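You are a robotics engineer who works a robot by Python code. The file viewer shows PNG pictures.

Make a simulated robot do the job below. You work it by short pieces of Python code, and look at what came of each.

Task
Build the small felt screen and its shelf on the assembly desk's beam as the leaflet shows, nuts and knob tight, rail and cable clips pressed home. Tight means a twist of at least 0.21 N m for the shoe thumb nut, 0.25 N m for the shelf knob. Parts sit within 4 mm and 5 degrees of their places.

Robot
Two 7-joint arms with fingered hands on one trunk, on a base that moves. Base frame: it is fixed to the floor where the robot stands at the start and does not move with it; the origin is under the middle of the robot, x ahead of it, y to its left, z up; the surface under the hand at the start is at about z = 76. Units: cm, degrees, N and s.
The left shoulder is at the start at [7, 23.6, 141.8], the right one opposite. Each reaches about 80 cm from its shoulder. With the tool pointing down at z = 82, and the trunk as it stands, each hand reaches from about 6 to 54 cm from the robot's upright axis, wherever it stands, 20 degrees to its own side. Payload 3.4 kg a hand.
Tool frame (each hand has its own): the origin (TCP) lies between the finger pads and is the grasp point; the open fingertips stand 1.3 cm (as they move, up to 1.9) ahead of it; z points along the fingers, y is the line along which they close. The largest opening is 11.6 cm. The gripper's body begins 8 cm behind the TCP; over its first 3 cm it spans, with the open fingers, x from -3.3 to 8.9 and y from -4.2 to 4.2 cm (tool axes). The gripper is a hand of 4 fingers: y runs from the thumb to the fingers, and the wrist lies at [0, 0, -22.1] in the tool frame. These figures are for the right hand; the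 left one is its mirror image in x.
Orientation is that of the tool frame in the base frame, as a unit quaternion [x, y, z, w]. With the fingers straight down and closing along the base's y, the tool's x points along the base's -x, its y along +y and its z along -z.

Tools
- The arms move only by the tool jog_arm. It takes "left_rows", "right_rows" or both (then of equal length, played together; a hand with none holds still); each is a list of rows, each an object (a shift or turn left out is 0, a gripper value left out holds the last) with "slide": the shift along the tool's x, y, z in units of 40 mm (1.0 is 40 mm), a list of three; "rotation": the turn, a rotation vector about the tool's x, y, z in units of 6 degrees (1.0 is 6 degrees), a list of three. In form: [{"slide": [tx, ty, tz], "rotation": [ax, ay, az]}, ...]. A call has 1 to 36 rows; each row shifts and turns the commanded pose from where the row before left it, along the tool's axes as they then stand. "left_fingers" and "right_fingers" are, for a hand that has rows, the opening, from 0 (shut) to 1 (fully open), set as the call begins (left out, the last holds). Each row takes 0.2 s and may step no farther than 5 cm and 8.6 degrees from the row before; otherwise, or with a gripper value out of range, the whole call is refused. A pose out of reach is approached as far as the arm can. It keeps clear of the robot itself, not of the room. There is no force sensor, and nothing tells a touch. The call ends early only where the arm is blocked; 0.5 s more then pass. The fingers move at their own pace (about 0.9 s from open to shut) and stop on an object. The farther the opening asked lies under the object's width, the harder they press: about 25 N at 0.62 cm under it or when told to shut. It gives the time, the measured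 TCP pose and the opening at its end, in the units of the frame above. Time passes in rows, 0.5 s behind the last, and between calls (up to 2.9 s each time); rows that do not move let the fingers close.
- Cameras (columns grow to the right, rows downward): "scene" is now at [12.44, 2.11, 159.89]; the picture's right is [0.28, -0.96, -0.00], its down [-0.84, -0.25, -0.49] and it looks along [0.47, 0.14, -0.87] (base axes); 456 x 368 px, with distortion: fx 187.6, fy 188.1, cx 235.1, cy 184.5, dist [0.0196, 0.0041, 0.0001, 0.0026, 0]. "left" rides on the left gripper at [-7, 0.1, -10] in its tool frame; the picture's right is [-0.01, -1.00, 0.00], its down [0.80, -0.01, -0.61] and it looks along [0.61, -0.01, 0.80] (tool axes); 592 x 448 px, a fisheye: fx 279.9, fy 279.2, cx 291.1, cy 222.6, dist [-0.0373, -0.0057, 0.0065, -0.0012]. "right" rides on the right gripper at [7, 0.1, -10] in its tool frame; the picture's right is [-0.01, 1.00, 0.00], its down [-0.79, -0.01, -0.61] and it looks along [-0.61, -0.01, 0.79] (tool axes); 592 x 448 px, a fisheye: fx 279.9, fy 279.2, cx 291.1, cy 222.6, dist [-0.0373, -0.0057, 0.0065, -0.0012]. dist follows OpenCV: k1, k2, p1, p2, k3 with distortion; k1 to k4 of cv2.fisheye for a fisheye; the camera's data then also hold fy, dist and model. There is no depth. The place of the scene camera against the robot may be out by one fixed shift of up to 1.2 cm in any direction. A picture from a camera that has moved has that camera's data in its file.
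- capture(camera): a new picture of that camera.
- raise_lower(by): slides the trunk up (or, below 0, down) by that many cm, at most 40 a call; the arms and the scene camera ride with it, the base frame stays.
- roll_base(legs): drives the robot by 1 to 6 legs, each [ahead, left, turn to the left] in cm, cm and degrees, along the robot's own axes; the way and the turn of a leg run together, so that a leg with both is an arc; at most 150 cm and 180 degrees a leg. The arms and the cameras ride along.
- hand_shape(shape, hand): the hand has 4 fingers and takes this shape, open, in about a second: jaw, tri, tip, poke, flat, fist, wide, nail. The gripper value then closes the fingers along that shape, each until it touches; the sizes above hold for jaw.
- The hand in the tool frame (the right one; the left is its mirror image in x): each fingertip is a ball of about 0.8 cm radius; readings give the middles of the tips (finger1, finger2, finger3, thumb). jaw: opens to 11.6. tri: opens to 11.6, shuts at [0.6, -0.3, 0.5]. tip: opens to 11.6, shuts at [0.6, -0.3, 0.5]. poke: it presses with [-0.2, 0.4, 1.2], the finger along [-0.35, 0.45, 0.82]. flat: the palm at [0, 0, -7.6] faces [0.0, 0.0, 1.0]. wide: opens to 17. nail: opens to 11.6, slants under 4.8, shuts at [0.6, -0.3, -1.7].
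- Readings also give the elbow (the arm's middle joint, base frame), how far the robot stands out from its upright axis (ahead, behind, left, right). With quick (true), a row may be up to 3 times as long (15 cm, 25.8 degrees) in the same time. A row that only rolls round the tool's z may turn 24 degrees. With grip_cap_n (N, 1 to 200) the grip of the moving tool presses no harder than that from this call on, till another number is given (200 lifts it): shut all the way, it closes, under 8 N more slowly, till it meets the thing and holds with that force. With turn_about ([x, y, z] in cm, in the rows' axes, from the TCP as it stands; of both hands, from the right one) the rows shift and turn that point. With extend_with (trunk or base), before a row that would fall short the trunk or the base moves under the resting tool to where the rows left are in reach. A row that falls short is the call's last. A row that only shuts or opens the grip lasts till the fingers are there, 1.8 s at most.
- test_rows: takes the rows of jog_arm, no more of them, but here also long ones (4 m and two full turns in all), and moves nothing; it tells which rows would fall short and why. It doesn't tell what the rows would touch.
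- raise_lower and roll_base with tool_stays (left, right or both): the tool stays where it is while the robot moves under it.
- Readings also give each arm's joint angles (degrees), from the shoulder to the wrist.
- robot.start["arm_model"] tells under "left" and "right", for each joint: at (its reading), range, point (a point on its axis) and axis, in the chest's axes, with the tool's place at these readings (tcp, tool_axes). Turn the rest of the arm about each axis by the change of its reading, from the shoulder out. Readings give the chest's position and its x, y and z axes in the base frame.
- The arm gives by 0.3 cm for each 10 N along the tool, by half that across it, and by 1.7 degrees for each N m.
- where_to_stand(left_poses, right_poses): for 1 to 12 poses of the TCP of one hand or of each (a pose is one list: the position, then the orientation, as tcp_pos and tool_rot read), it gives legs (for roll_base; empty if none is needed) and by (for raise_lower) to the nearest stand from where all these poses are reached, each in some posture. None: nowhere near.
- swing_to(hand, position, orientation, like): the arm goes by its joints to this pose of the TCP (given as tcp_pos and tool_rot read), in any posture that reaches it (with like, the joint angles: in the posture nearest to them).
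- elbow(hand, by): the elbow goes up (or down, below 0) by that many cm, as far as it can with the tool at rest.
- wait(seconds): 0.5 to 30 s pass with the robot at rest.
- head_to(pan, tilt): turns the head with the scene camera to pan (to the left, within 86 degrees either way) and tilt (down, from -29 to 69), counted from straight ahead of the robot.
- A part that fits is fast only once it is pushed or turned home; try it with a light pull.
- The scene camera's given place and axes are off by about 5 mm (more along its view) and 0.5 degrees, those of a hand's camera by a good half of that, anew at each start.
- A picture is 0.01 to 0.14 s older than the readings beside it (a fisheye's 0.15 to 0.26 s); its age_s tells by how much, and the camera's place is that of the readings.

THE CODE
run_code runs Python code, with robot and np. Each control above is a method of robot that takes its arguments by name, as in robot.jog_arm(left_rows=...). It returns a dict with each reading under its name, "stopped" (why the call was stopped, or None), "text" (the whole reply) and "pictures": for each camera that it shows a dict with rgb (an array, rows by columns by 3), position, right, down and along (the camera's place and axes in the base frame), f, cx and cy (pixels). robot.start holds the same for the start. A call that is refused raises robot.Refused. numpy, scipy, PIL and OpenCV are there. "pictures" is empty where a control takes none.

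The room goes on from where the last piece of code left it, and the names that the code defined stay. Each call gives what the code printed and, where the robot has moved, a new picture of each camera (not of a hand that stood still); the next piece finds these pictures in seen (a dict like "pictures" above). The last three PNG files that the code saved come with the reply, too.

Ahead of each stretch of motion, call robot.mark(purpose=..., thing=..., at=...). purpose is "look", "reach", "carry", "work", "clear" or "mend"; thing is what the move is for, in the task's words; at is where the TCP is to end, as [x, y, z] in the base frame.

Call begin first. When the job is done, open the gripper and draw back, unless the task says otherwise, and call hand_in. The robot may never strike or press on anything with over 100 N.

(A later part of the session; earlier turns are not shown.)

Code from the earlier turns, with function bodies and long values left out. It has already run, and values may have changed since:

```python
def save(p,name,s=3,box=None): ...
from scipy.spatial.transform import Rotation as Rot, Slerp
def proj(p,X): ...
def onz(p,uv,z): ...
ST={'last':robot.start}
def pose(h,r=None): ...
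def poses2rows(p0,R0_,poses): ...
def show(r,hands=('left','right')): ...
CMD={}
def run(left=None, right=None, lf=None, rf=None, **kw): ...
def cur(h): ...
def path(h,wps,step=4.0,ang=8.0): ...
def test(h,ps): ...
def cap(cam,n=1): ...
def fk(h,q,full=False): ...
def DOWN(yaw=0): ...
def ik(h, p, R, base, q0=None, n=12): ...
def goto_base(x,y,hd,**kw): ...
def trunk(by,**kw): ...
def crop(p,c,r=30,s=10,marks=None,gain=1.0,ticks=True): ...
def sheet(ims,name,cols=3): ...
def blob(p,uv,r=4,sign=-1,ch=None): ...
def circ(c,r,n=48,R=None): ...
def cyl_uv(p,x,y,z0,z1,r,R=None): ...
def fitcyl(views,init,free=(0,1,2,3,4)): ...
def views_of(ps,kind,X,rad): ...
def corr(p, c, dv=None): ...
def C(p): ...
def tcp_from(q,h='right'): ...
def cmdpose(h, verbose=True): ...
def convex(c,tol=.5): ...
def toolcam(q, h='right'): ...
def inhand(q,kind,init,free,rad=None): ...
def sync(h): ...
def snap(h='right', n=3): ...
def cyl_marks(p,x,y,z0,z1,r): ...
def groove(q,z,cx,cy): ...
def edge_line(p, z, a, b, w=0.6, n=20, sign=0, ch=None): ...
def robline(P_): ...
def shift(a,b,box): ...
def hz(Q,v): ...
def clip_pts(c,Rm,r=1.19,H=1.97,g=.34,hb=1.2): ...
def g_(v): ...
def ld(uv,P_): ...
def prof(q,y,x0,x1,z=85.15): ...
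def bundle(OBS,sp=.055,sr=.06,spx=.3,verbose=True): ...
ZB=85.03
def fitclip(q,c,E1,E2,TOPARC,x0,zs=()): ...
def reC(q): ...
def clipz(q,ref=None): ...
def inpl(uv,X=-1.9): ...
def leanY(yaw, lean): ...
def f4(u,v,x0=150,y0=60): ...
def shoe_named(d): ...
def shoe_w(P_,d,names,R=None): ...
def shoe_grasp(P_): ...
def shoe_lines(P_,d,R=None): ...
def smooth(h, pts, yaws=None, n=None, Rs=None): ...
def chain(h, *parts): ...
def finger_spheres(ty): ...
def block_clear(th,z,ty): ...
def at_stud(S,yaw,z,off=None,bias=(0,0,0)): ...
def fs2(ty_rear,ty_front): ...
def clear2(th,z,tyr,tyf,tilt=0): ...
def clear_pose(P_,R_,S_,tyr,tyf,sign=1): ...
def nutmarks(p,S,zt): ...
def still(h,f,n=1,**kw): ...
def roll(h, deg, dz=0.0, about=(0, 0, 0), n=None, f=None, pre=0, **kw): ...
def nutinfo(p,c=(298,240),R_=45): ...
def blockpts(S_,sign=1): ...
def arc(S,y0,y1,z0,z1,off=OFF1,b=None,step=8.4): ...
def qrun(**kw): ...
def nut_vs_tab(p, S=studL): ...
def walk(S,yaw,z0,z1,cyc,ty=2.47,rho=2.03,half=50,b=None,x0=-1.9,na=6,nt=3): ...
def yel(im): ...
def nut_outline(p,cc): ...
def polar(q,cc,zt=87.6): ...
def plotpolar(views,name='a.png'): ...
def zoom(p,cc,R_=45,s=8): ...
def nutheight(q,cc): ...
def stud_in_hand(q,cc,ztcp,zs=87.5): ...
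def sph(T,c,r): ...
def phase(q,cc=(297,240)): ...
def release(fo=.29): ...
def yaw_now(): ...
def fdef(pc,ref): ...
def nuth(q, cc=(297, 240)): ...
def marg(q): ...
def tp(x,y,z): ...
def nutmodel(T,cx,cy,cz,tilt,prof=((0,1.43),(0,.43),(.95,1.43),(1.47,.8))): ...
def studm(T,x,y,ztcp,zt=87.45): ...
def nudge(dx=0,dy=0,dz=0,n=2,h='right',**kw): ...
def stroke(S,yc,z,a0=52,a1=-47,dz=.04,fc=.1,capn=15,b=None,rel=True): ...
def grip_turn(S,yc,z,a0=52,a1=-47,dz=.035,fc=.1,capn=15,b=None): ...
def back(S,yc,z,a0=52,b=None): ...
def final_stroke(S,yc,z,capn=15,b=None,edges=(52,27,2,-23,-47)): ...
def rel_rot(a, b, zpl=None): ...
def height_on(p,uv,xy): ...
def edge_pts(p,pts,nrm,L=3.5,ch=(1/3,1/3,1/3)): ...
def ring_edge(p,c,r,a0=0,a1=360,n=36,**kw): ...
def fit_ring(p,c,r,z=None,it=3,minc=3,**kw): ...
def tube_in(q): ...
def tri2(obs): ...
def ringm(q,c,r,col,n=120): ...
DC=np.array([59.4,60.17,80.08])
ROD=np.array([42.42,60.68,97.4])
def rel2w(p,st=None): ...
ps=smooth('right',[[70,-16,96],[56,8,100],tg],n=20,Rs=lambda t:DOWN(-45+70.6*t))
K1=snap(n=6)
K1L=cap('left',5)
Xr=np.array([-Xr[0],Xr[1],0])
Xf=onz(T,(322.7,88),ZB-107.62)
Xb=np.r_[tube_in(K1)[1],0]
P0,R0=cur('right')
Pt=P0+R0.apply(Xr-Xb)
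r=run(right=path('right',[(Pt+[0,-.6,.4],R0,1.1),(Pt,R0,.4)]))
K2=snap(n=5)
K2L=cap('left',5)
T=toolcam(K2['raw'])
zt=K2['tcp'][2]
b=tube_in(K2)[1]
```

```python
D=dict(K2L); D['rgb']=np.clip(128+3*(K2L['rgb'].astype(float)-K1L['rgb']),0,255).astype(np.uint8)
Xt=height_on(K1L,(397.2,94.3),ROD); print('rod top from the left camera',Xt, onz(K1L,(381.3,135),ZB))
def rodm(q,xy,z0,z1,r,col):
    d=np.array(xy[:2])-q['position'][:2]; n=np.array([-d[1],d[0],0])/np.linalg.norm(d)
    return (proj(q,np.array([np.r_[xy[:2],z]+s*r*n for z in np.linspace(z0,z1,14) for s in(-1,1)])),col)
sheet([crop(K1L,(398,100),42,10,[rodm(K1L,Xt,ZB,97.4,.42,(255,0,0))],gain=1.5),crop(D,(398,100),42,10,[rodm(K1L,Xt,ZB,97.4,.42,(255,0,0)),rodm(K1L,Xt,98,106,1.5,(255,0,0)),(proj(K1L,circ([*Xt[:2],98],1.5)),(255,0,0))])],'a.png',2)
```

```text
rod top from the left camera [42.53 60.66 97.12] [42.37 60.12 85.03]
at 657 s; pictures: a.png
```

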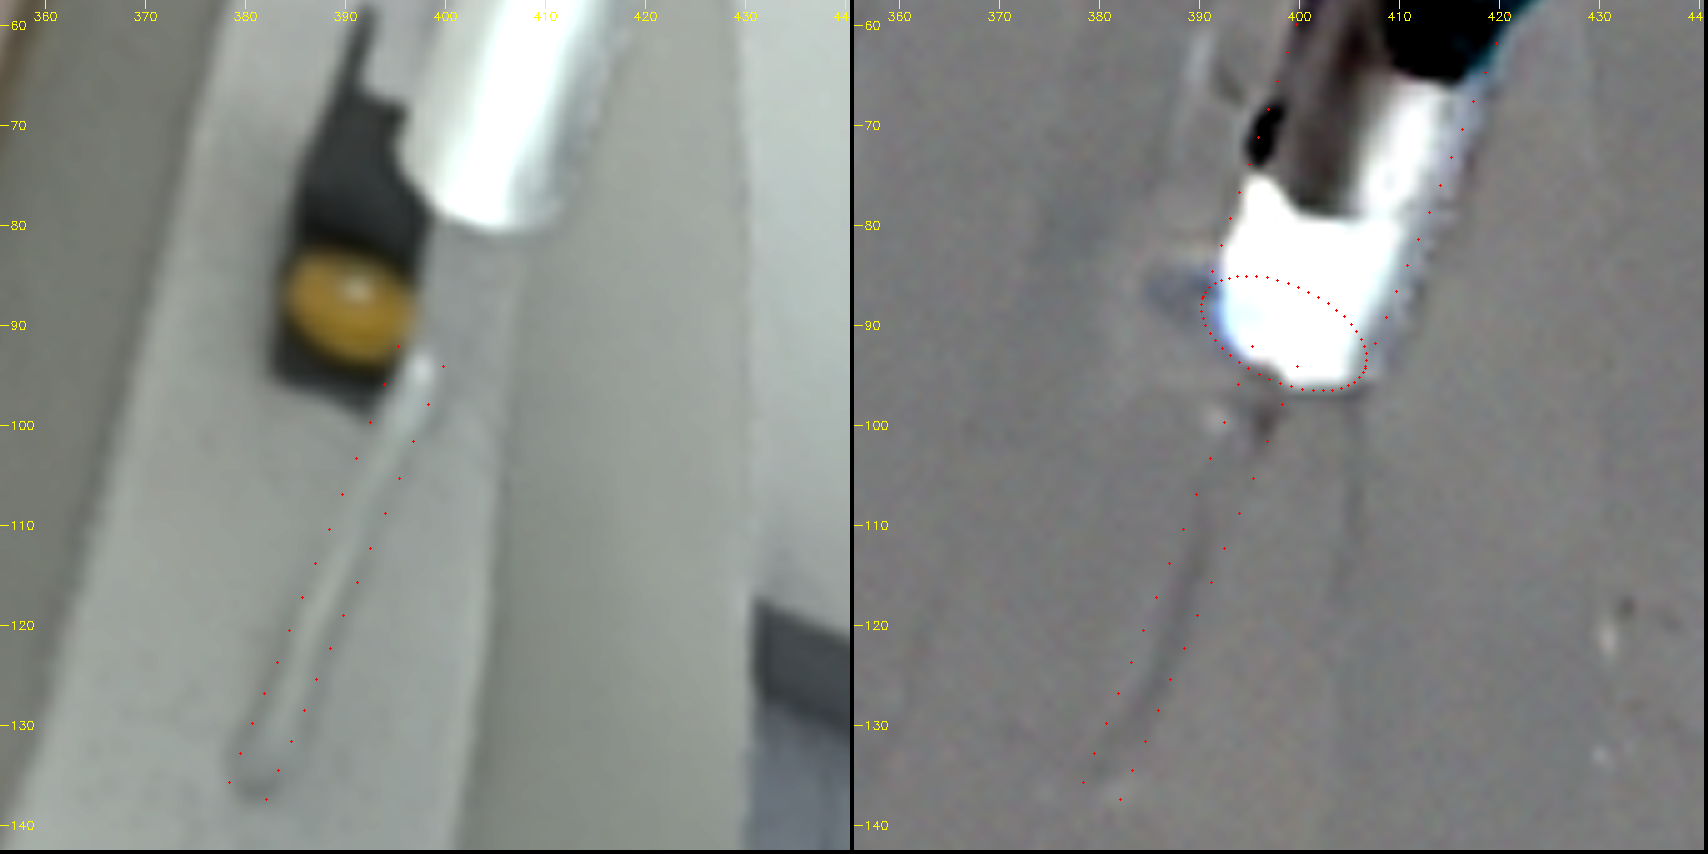

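```python
P0,R0=cur('right'); Pt=P0+[.11,-.05,0]
r=run(right=path('right',[(Pt-[0,0,.15],R0,.3),(Pt-[0,0,1.3],R0,.3)])); print(r['right_fingertips'])
K3=snap(n=3); K3L=cap('left',4); print(blob(K2,(298,178),14),blob(K3,(298,178),14))
sheet([crop(K2,(297,140),70,4,gain=1.6),crop(K3,(297,140),70,4,gain=1.6),crop(K3L,(398,95),46,6,gain=1.3)],'a.png',3)
```

```text
right at [ 44.14  60.39 104.91] err [-0.01  0.06 -0.19] roterr [0.23 0.   0.01] w 2.12 q [60.9, 21.2, -81.4, 117.3, 64.5, -99.6, 1.9]
[[1.93, 1.91, 0.45], [-1.9, 0.58, -0.03], [-1.92, -0.61, 0.0], [1.97, -1.98, 0.5]]
[299.57 178.86] [297.76 179.65]
at 659 s; pictures: scene, right, a.png
```

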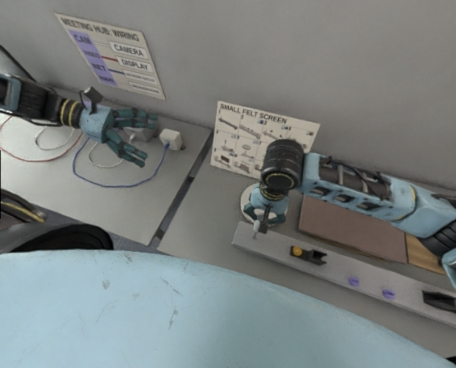

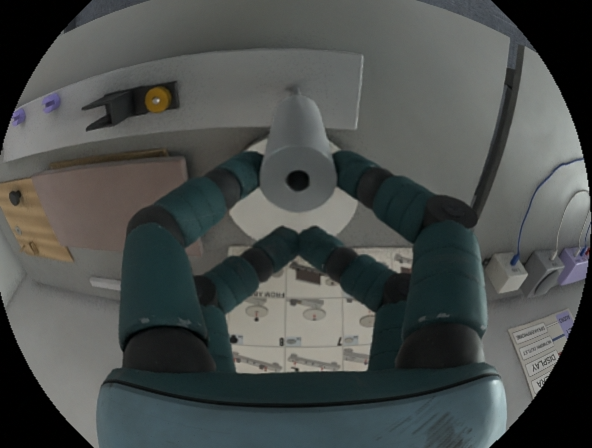

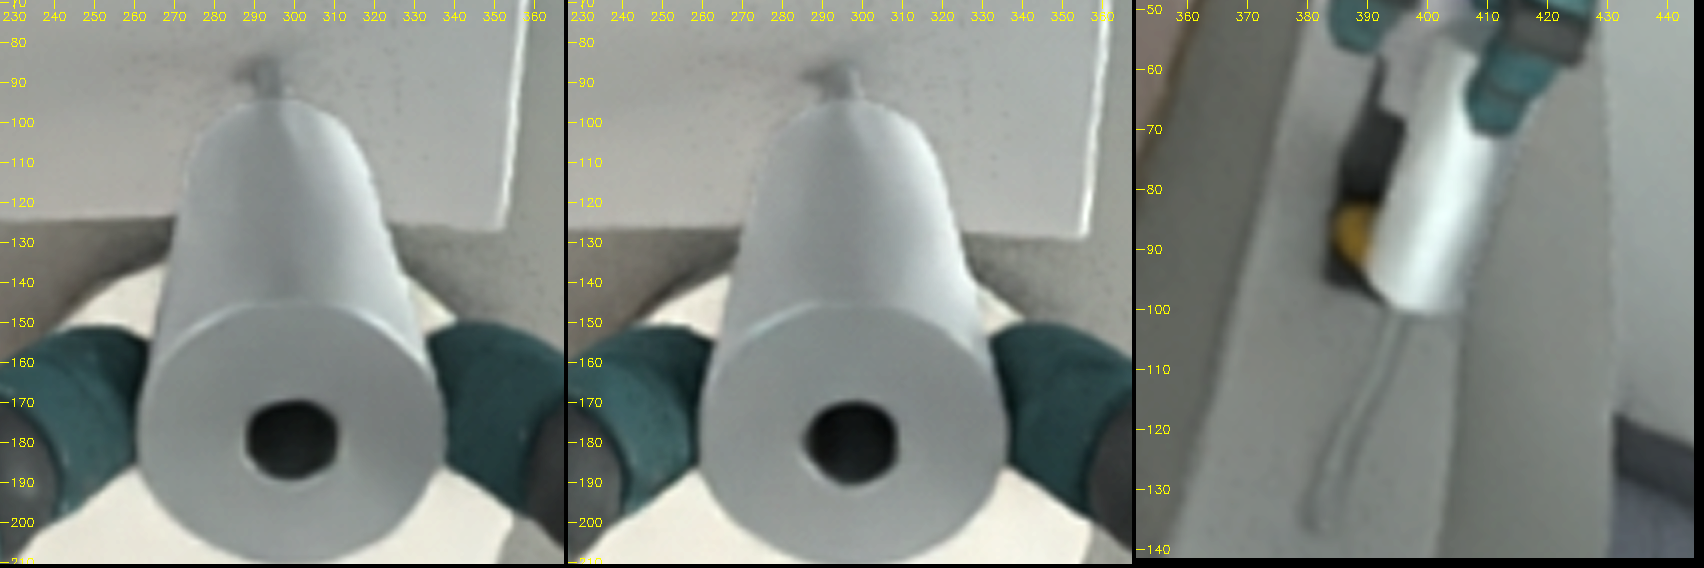

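```python
P0,R0=cur('right')
r=run(right=path('right',[(P0-[0,0,2.7],R0,.55)])); K4=snap(n=1); c=blob(K4,(298,179),14); print(c,r['right_fingertips'])
if pose('right')[0][2]-cur('right')[0][2]<.15 and abs(c[1]-179.5)<2.5:
    r=run(right=path('right',[(np.r_[P0[:2],94.6],R0,1.1),(np.r_[P0[:2],93.65],R0,.35)])); print(r['right_fingertips'])
K5=snap(); K5L=cap('left',3)
sheet([crop(K5,(297,150),80,5,gain=1.6),crop(K5L,(388,110),50,8,gain=1.3)],'a.png',3)
```

```text
right at [ 44.17  60.26 102.38] err [ 0.02 -0.07 -0.02] roterr [0.23 0.   0.01] w 2.12 q [58.9, 21.6, -83.9, 115.4, 61.2, -96.5, 0.6]
[297.58 179.35] [[1.93, 1.91, 0.45], [-1.9, 0.58, -0.03], [-1.92, -0.61, 0.0], [1.97, -1.98, 0.5]]
right at [44.12 60.49 93.7 ] err [-0.03  0.16  0.05] roterr [0.23 0.   0.01] w 2.03 q [52.2, 20.8, -90.8, 105.9, 52.0, -86.2, -3.2]
[[1.93, 1.91, 0.45], [-1.9, 0.58, -0.03], [-1.92, -0.61, 0.0], [1.86, -1.94, 0.57]]
at 663 s; pictures: scene, right
```

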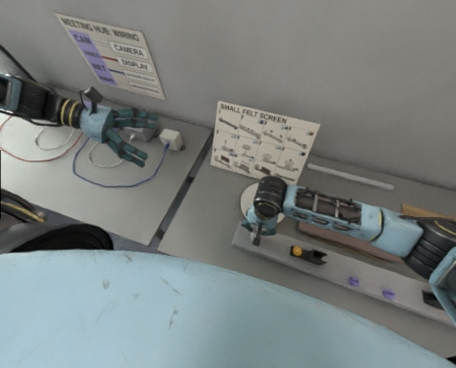

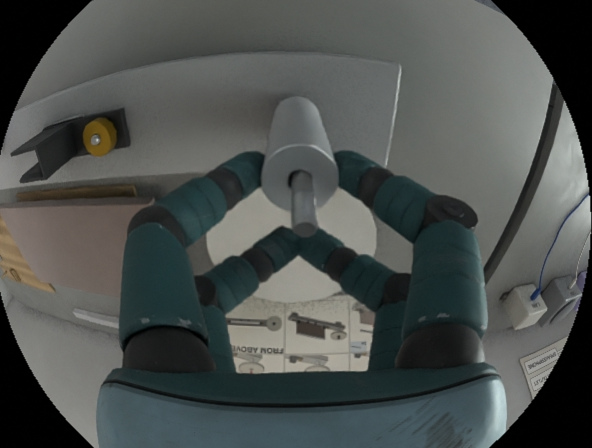

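```python
P0,R0=cur('right')
r=run(right=[(P0-[0,0,.12],R0),(P0-[0,0,.24],R0)])
robot.mark(purpose='clear',thing='spacer tube',at=[52,57,96])
r=still('right',.42); print(r['right_fingertips'])
K6=snap(n=5); K6L=cap('left',3); print(K6['tcp'])
sheet([crop(K6,(297,165),85,6,gain=1.6),crop(K6L,(388,110),50,6,gain=1.3)],'a.png',2)
```

```text
right at [44.1  60.37 93.59] err [-0.05  0.04  0.18] roterr [0.23 0.11 0.01] w 2.03 q [52.1, 20.7, -90.8, 105.6, 51.9, -85.9, -3.4]
[[1.81, 3.3, 0.46], [-1.91, 3.09, 0.29], [-1.93, -3.15, 0.48], [1.88, -3.22, 0.49]]
[44.12 60.37 93.43]
at 665 s; pictures: scene, right
```

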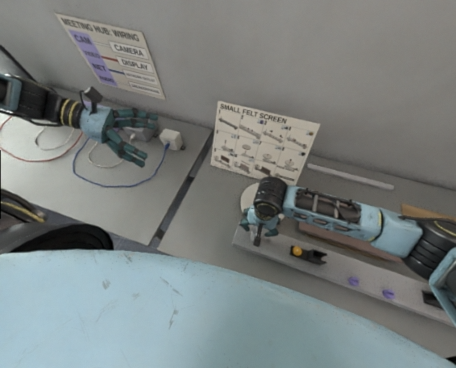

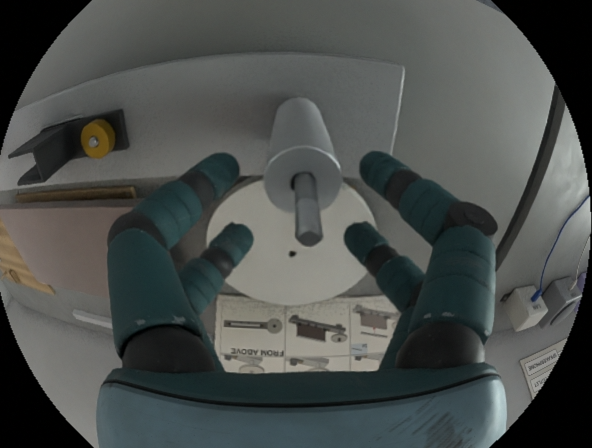

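```python
T=toolcam(K6['raw']); zt=93.45
def w2h(q,X): return X
bt=fit_ring(K6,[42.3,60.5,ZB],1.5,a0=105,a1=255,ch=(1/3,1/3,1/3),L=6,minc=1.5); print('tube bottom',bt)
tt=fit_ring(K6,[*bt[0][:2],93.95],1.5,a0=30,a1=330,L=4); print('tube top',tt)
print('disc',fit_ring(K6,DC,10.05,a0=-60,a1=60,L=5),onz(K6,blob(K6,(292,253.5),4),80.08))
sheet([crop(K6,(300,205),50,9,[(proj(K6,np.r_[circ([*tt[0][:2],97.4],.3,20),circ([*tt[0][:2],95.8],.42,20),circ(tt[0],1.5)]),(255,0,0))],gain=1.7)],'k6.png',1)
```

```text
tube bottom (array([42.37, 60.54, 85.03]), np.float64(1.5221936120485675), 36, np.float64(0.012247919757868018))
tube top (array([42.46, 60.51, 93.95]), np.float64(1.5127527995016459), 36, np.float64(0.030850933957839315))
disc (array([59.24, 60.03, 80.08]), np.float64(10.194528418017562), 36, np.float64(0.04297563515439452)) [59.4  60.02 80.08]
at 665 s; pictures: k6.png
```

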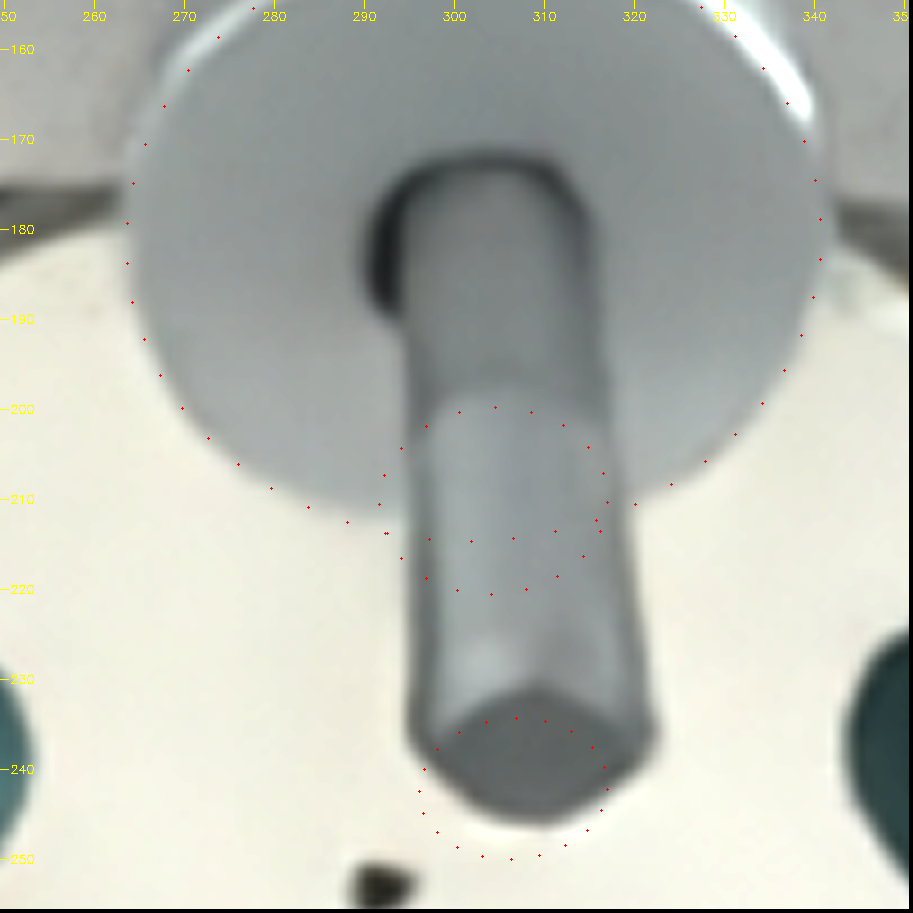

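```python
ROD=np.array([42.40,60.57,97.3]); DC=np.array([59.4,60.08,80.08])
print('panel left edge',onz(K6,(135,203),80.3),onz(K1,(209,151),80.3),onz(K1,(221,246),80.3),onz(K2,(189,152),80.3),onz(K2,(203,247),80.3))
CMD['left']=pose('left'); print(CMD['left'][0])
pl_,Rl_=cur('left'); hovL=np.array([59.4,72.3,86.])
from scipy.spatial.transform import Slerp
sl=Slerp([0,1],Rot.concatenate([Rl_,DOWN(90)])); print(np.degrees((Rl_.inv()*DOWN(90)).magnitude()))
psL=smooth('left',[[54,86,106],[58.5,75,94],hovL],n=18,Rs=lambda t:sl(min(1,t*1.1)))
print(test('left',psL)[:500])
P0,R0=cur('right'); hovR=np.array([59.4,48.1,86.])
psR=path('right',[(P0+[5.2,0,.5],R0,1.8)]); CM=cur('right'); CMD['right']=psR[-1]
psR+=smooth('right',[[54,57,94],[58.5,50.5,91],hovR],n=15,Rs=lambda t:DOWN(90*min(1,t*1.1))); CMD['right']=CM
print(test('right',psR)[:300])
ql=np.array(ST['last']['left_joint angles']); st=(*ST['last']['robot x, y, heading'],135.8)
e,q1,el=ik('left',hovL,DOWN(90),st,q0=np.array([40,25,-80,70,-125,70,50.]),n=1); print(e,q1.round(0))
for t in np.linspace(0,1,7): print((fk('left',ql+(q1-ql)*t)[0]+[st[0],st[1],st[3]]).round(0),end=' ')
```

```text
panel left edge [51.82 42.66 80.3 ] [52.05 44.85 80.3 ] [70.77 43.83 80.3 ] [51.58 45.32 80.3 ] [70.04 43.96 80.3 ]
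[ 50.76  95.04 116.02]
165.21010962669033
18 every row is in reach
every row is in reach
left fingertips at the last pose, as now bent (base frame): [[52.6, 74.2, 85.5], [52.6, 70.4, 85.5], [65.8, 70.4, 85.5], [65.8, 74.2, 85.5]]
18 every row is in reach
every row is in reach
right fingertips at the last pose, as now bent (base frame): [[56.2, 46.3, 85.4], [56.4, 50.1, 85.4], [62.6, 50.1, 85.4], [62.7, 46.3, 85.4]]
0.00011127836514641383 [  48.   22.  -76.   69. -126.   73.   47.]
[ 50.  95. 116.] [ 57. 103. 111.] [ 60. 108. 103.] [ 62. 106.  93.] [62. 96. 85.] [62. 84. 83.] [59. 72. 86.]
at 665 s; pictures: scene
```

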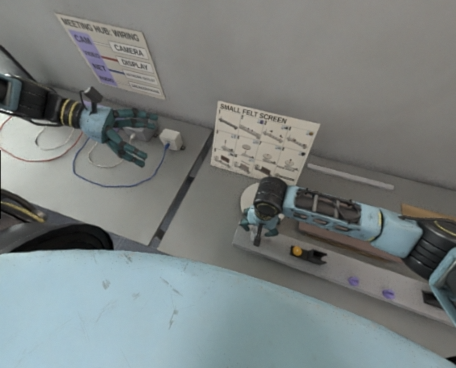

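```python
psL=smooth('left',[[53,87,108],[57.5,76,96],hovL],n=23,Rs=lambda t:sl(min(1,t*1.12)))
pts=np.array([[-9,0,-10],[0,0,-22],[3,7,0],[-3,7,0],[3,-7,0],[-3,-7,0]])
W=np.array([a+b.apply(pts) for a,b in psL]); print(W[...,0].max(1).round(0),W[...,2].min(1).round(0))
psR=path('right',[(P0+[5.2,0,.5],R0,1.8)]); CMD['right']=psR[-1]
psR+=smooth('right',[[54,57,94],[58.5,50.5,91],hovR],n=20,Rs=lambda t:DOWN(90*min(1,t*1.1))); CMD['right']=CM
tt_=robot.test_rows(left_rows=poses2rows(*cur('left'),psL),right_rows=poses2rows(*cur('right'),psR))['text']; print(tt_[:200])
if 'every row' in tt_ and W[...,0].max()<70:
    robot.mark(purpose='reach',thing='shelf',at=[59.4,48.3,79.0])
    r=run(left=psL,right=psR,lf=.72,rf=.72); show(r)
    M1=snap(); M1L=cap('left',3)
```

```text
[58. 58. 58. 58. 58. 58. 58. 57. 57. 58. 59. 60. 62. 63. 64. 64. 65. 65. 66. 66. 66. 66. 66.] [112. 110. 109. 107. 106. 104. 103. 102. 101. 100.  99.  98.  97.  96.  95.  95.  94.  93.  92.  91.  89.  88.  86.]
every row is in reach
left fingertips at the last pose, as now bent (base frame): [[52.6, 74.1, 85.5], [52.6, 70.3, 85.5], [65.8, 70.4, 85.5], [65.8, 74.2, 85.5]]
right fingertips at the last pose, as
left at [59.27 72.31 85.98] err [-0.13  0.01 -0.02] roterr [-0.    0.16  0.24] w 8.25 q [32.5, 15.8, -51.7, 71.3, -145.4, 83.4, 39.2]
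right at [59.49 48.22 85.98] err [ 0.09  0.12 -0.02] roterr [ 0.16  0.32 -0.16] w 8.39 q [59.4, 25.5, -96.0, 72.2, 67.8, -64.2, -126.4]
t 670.9 stopped None
left [59.27, 72.31, 85.98] [0.709, -0.706, -0.001, 0.001] w 8.25 q [32.5, 15.8, -51.7, 71.3, -145.4, 83.4, 39.2] elbow [34.87, 89.77, 114.02]
right [59.49, 48.22, 85.98] [-0.706, 0.708, 0.003, -0.001] w 8.39 q [59.4, 25.5, -96.0, 72.2, 67.8, -64.2, -126.4] elbow [41.26, 28.08, 122.32]
base [11.55, 60.5, 0.1] chest [12.19, 60.72, 135.85]
at 671 s; pictures: scene, right, left
```

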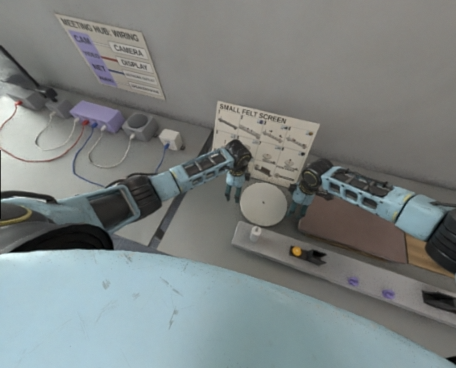

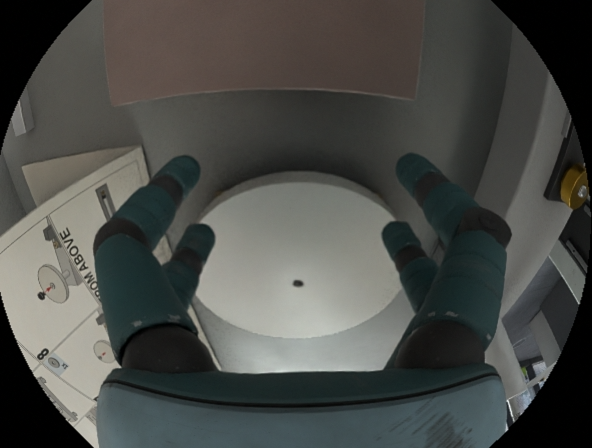

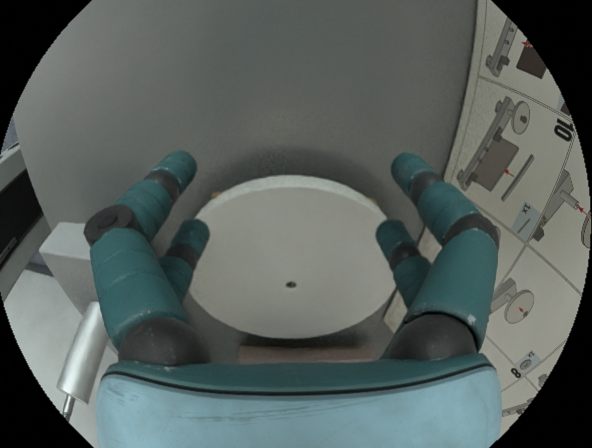

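```python
for zt in (79.9,80.08,80.3):
    a=fit_ring(M1,[*DC[:2],zt],10.05,a0=25,a1=155,L=4); b=fit_ring(M1,[*DC[:2],zt],10.05,a0=-135,a1=-45,L=2.5,it=1)
    print(zt,'R hole',onz(M1,blob(M1,(298,283),6),zt),'far',a[0][:2],round(a[1],2),'| L hole',onz(M1L,blob(M1L,(291,284.5),6),zt))
print(tri2([(M1,blob(M1,(298,283),6)),(K6,blob(K6,(292,253.5),4))]))
print(tri2([(M1,blob(M1,(298,283),6)),(M1L,blob(M1L,(291,284.5),6))]))
print('panel',onz(M1,(416,98.5),80.3),onz(M1,(113,105.5),80.3),onz(M1,(270,88),80.3),M1['tcp'])
sheet([crop(M1,(298,255),115,4,[ringm(M1,DC,10.05,(0,255,0)),ringm(M1,DC-[0,0,1.55],10.05,(255,0,0))],gain=1.5),crop(M1L,(291,255),115,4,[ringm(M1L,DC,10.05,(0,255,0)),ringm(M1L,DC-[0,0,1.55],10.05,(255,0,0))],gain=1.5)],'m1.png',2)
```

```text
79.9 R hole [59.31 60.33 79.9 ] far [59.3  60.42] 10.24 | L hole [59.22 60.18 79.9 ]
80.08 R hole [59.32 60.12 80.08] far [59.31 60.2 ] 10.13 | L hole [59.22 60.4  80.08]
80.3 R hole [59.32 59.86 80.3 ] far [59.31 59.95] 9.98 | L hole [59.22 60.66 80.3 ]
(array([59.32, 60.02, 80.16]), [array([-0.,  0.]), array([-0., -0.])])
(array([59.27, 60.26, 79.96]), [array([ 0.5, -0. ]), array([ 0.5, -0. ])])
panel [52.23 44.02 80.3 ] [71.13 43.49 80.3 ] [60.83 43.83 80.3 ] [59.43 48.18 86.02]
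at 671 s; pictures: m1.png
```

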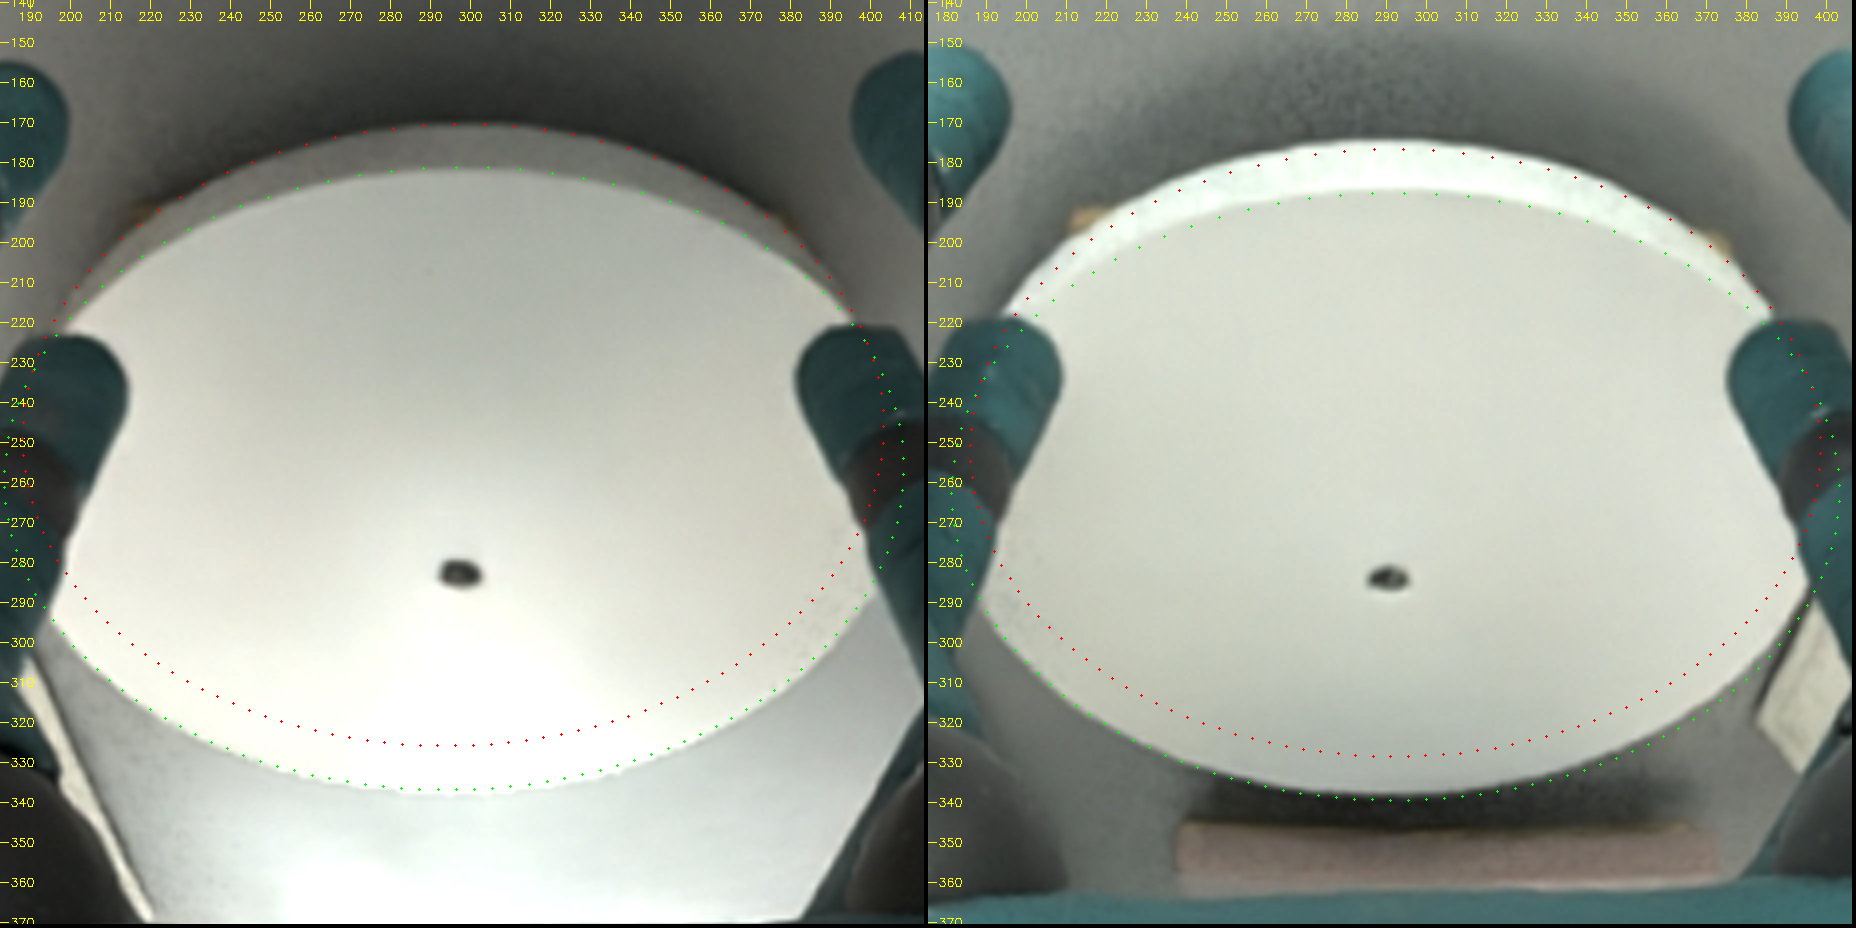

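```python
DC=np.array([59.3,60.15,80.08]); Q9=DOWN(90)
def two(c,half,z): return np.array([c[0],c[1]+half,z]),np.array([c[0],c[1]-half,z])
def both(wps,**kw):
    # wps: (centre, half distance, z, rows)
    L=[];R_=[];pl,pr=cur('left')[0],cur('right')[0]
    for c,half,z,n in wps:
        a,b=two(c,half,z)
        for t in np.linspace(0,1,n+1)[1:]: L.append((pl+(a-pl)*t,Q9)); R_.append((pr+(b-pr)*t,Q9))
        pl,pr=a,b
    r=run(left=L,right=R_,**kw); print(r['left_fingertips'],r['right_fingertips']); return r
r=both([(DC,12.05,80.2,3),(DC,11.95,79.0,2),(DC,11.35,79.0,2),(DC,10.85,79.0,3)])
M2=snap(); M2L=cap('left',3)
print(onz(M2,blob(M2,(298,338),7),80.08),onz(M2L,blob(M2L,(291,338),7),80.08))
```

```text
left at [59.19 71.24 79.03] err [-0.11  0.24  0.03] roterr [0.16 0.16 0.97] w 8.28 q [34.9, 8.5, -57.7, 50.7, -144.3, 69.4, 37.0]
right at [59.39 49.16 78.9 ] err [ 0.09 -0.14 -0.1 ] roterr [ 0.    0.16 -0.16] w 8.4 q [53.1, 14.6, -97.9, 52.1, 68.9, -55.9, -133.0]
[[-1.86, 5.01, 0.51], [1.93, 4.97, 0.49], [1.98, -5.22, 0.43], [-1.91, -5.06, 0.41]] [[1.89, 4.97, 0.47], [-1.92, 5.19, 0.42], [-1.88, -5.03, 0.47], [1.83, -4.97, 0.49]]
[58.93 55.55 80.08] [59.42 60.39 80.08]
at 673 s; pictures: scene, right, left
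```

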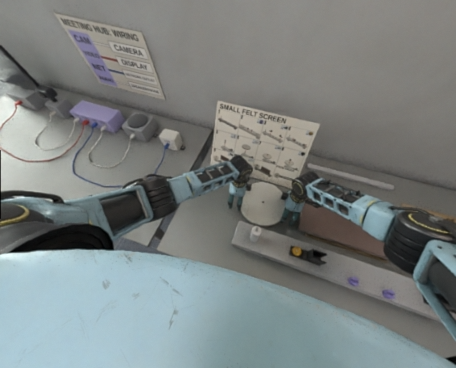

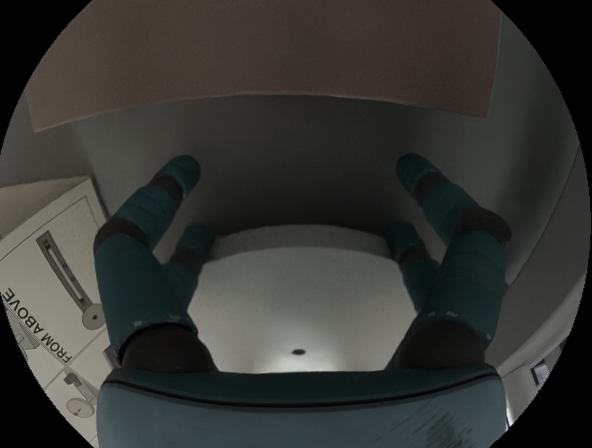

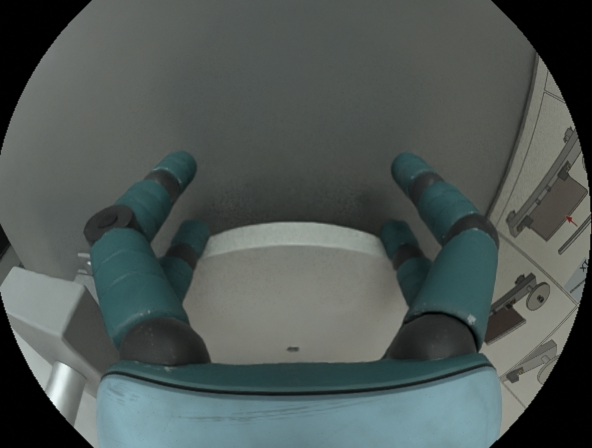

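```python
def hole(q,uv): return blob(q,uv,7)
print(hole(M2,(298,352)),hole(M2L,(293,349)),onz(M2,hole(M2,(298,352)),80.08),onz(M2L,hole(M2L,(293,349)),80.08))
robot.mark(purpose='carry',thing='shelf',at=[42.4,49.7,97.5])
r=both([(DC,10.85,80.0,2),(DC,10.85,82.0,2)])
M3=snap(); M3L=cap('left',3)
print(hole(M3,(298,352)),hole(M3L,(293,349)))
sheet([crop(q,(296,295),100,4,gain=1.8) for q in (M2,M3,M2L,M3L)],'m3.png',2)
```

```text
[298.23 351.57] [292.4  348.66] [59.28 60.55 80.08] [59.42 60.39 80.08]
left at [59.12 71.17 81.94] err [-0.18  0.17 -0.06] roterr [0.41 0.24 0.97] w 8.29 q [34.7, 12.2, -57.4, 60.3, -143.9, 75.3, 40.0]
right at [59.36 49.18 81.81] err [ 0.06 -0.12 -0.19] roterr [-0.08  0.08  0.08] w 8.39 q [55.9, 19.2, -97.6, 61.6, 67.6, -59.5, -128.9]
[[-1.86, 5.01, 0.51], [1.9, 4.95, 0.43], [1.9, -4.99, 0.44], [-1.91, -5.06, 0.41]] [[1.89, 4.97, 0.47], [-1.92, 5.16, 0.44], [-1.95, -5.02, 0.42], [1.83, -4.97, 0.49]]
[297.74 351.56] [291.02 347.26]
at 675 s; pictures: scene, right, left, m3.png
```

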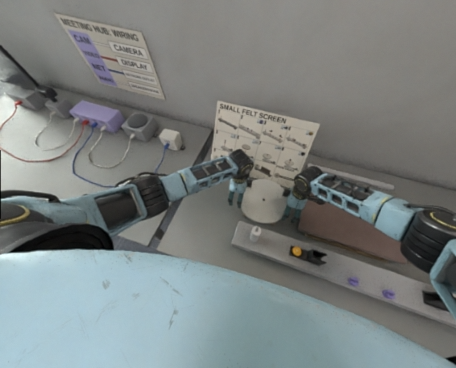

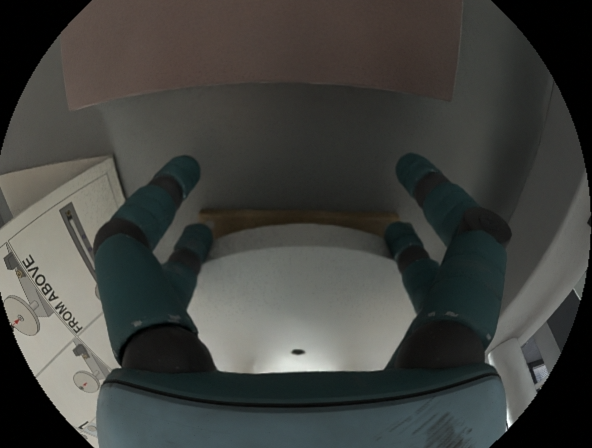

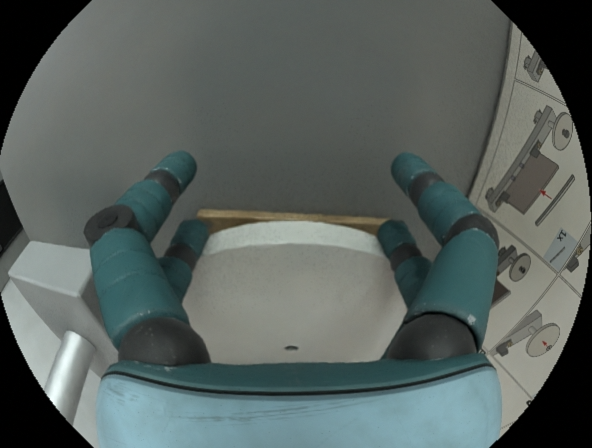

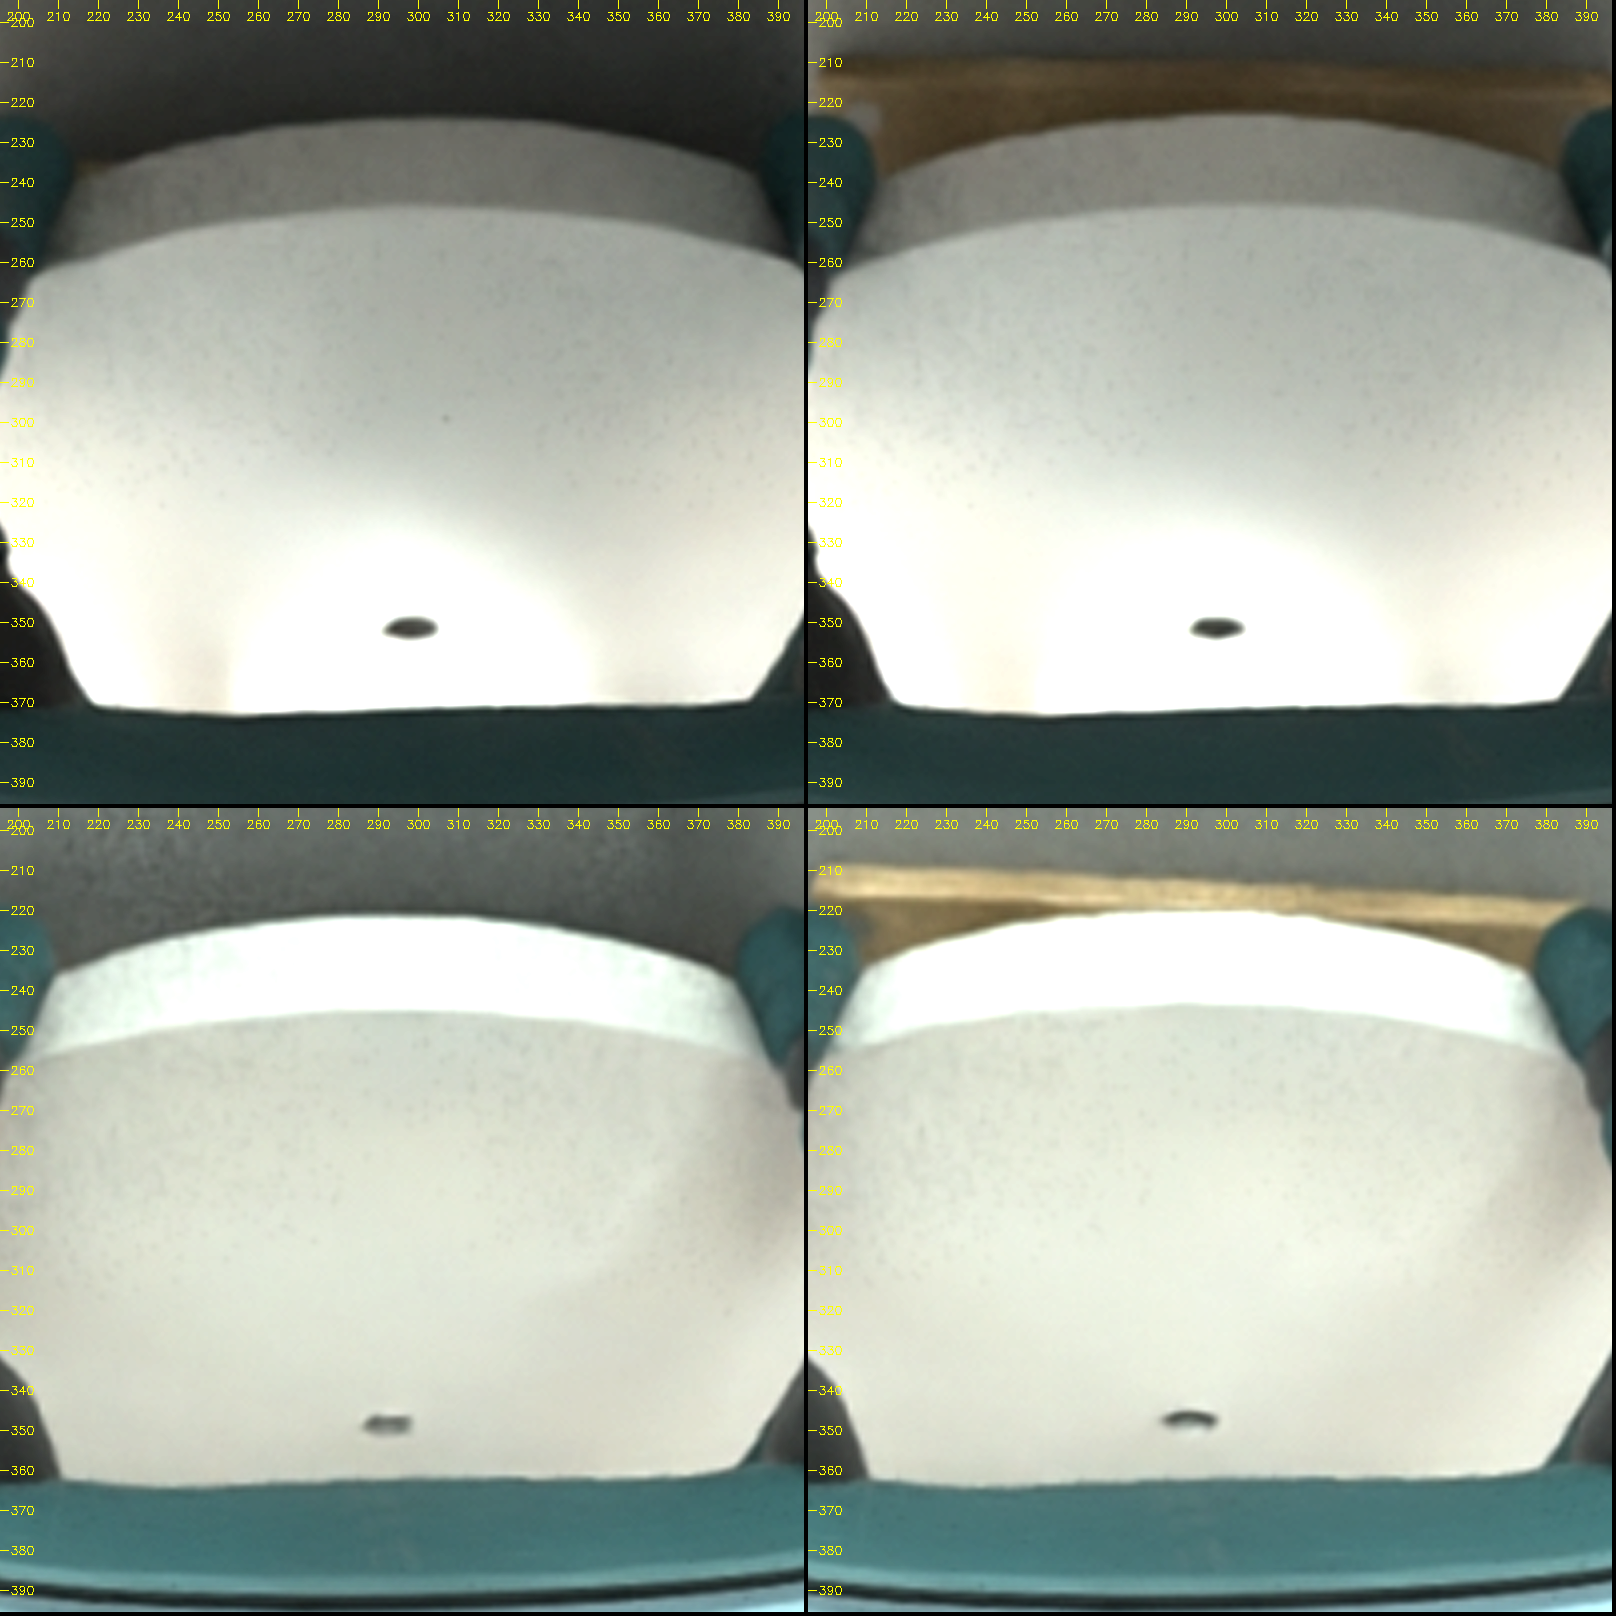

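```python
cen=np.array([42.42,60.55])
def both_path(P_,half):
    L=[(np.array([p_[0],p_[1]+half,p_[2]]),Q9) for p_ in P_]; R_=[(np.array([p_[0],p_[1]-half,p_[2]]),Q9) for p_ in P_]; return L,R_
from scipy.interpolate import PchipInterpolator
def spline(pts,n,ease=True):
    P_=np.array(pts,float); s=np.r_[0,np.cumsum(np.linalg.norm(np.diff(P_,axis=0),axis=1))]; u=np.linspace(0,1,n+1)[1:]
    if ease: u=.5*u+.5*(1-np.cos(np.pi*u))/2
    return PchipInterpolator(s,P_)(u*s[-1])
P_=spline([[*DC[:2],82],[59,60.2,92],[57.5,60.3,97.3],[53.5,60.4,99.6],[45,60.55,99.4],[*cen,98.5]],18)
L,R_=both_path(P_,10.85)
tt_=robot.test_rows(left_rows=poses2rows(*cur('left'),L),right_rows=poses2rows(*cur('right'),R_))['text']; print(tt_[:100]); print(P_.round(1))
if 'every row' in tt_:
    r=run(left=L,right=R_); show(r)
    M4=snap(n=5); M4L=cap('left',5); print(hole(M4,(298,352)),hole(M4L,(291,347)))
    sheet([crop(q,(296,270),100,4,gain=1.6) for q in (M4,M4L)],'m4.png',2)
```

```text
every row is in reach
left fingertips at the last pose, as now bent (base frame): [[37.2, 73.2, 98.1
[[59.3 60.2 83. ]
 [59.3 60.2 84.3]
 [59.3 60.2 85.7]
 [59.2 60.2 87.4]
 [59.1 60.2 89.2]
 [59.  60.2 91.2]
 [58.9 60.2 93.3]
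 [58.3 60.3 95.6]
 [57.4 60.3 97.4]
 [55.7 60.4 98.9]
 [53.5 60.4 99.6]
 [51.5 60.4 99.6]
 [49.5 60.5 99.6]
 [47.6 60.5 99.5]
 [45.9 60.5 99.4]
 [44.5 60.6 99.3]
 [43.3 60.6 98.9]
 [42.4 60.6 98.5]]
left at [42.28 71.58 98.53] err [-0.14  0.18  0.03] roterr [0.41 0.24 0.97] w 8.28 q [30.7, 39.2, -64.7, 127.6, -135.1, 101.3, 74.0]
right at [42.44 49.5  98.54] err [ 0.02 -0.2   0.04] roterr [-0.41  0.08  0.32] w 8.39 q [66.6, 44.6, -99.7, 128.3, 60.1, -81.0, -92.3]
t 679.1 stopped None
left [42.28, 71.58, 98.53] [0.713, -0.701, -0.004, -0.001] w 8.28 q [30.7, 39.2, -64.7, 127.6, -135.1, 101.3, 74.0] elbow [31.58, 99.65, 117.19]
right [42.44, 49.5, 98.54] [0.709, -0.705, 0.002, 0.003] w 8.39 q [66.6, 44.6, -99.7, 128.3, 60.1, -81.0, -92.3] elbow [38.62, 19.95, 126.69]
base [11.55, 60.5, 0.1] chest [12.13, 60.64, 135.87]
[297.27 350.47] [290.34 346.66]
at 679 s; pictures: scene, right, left, m4.png
```

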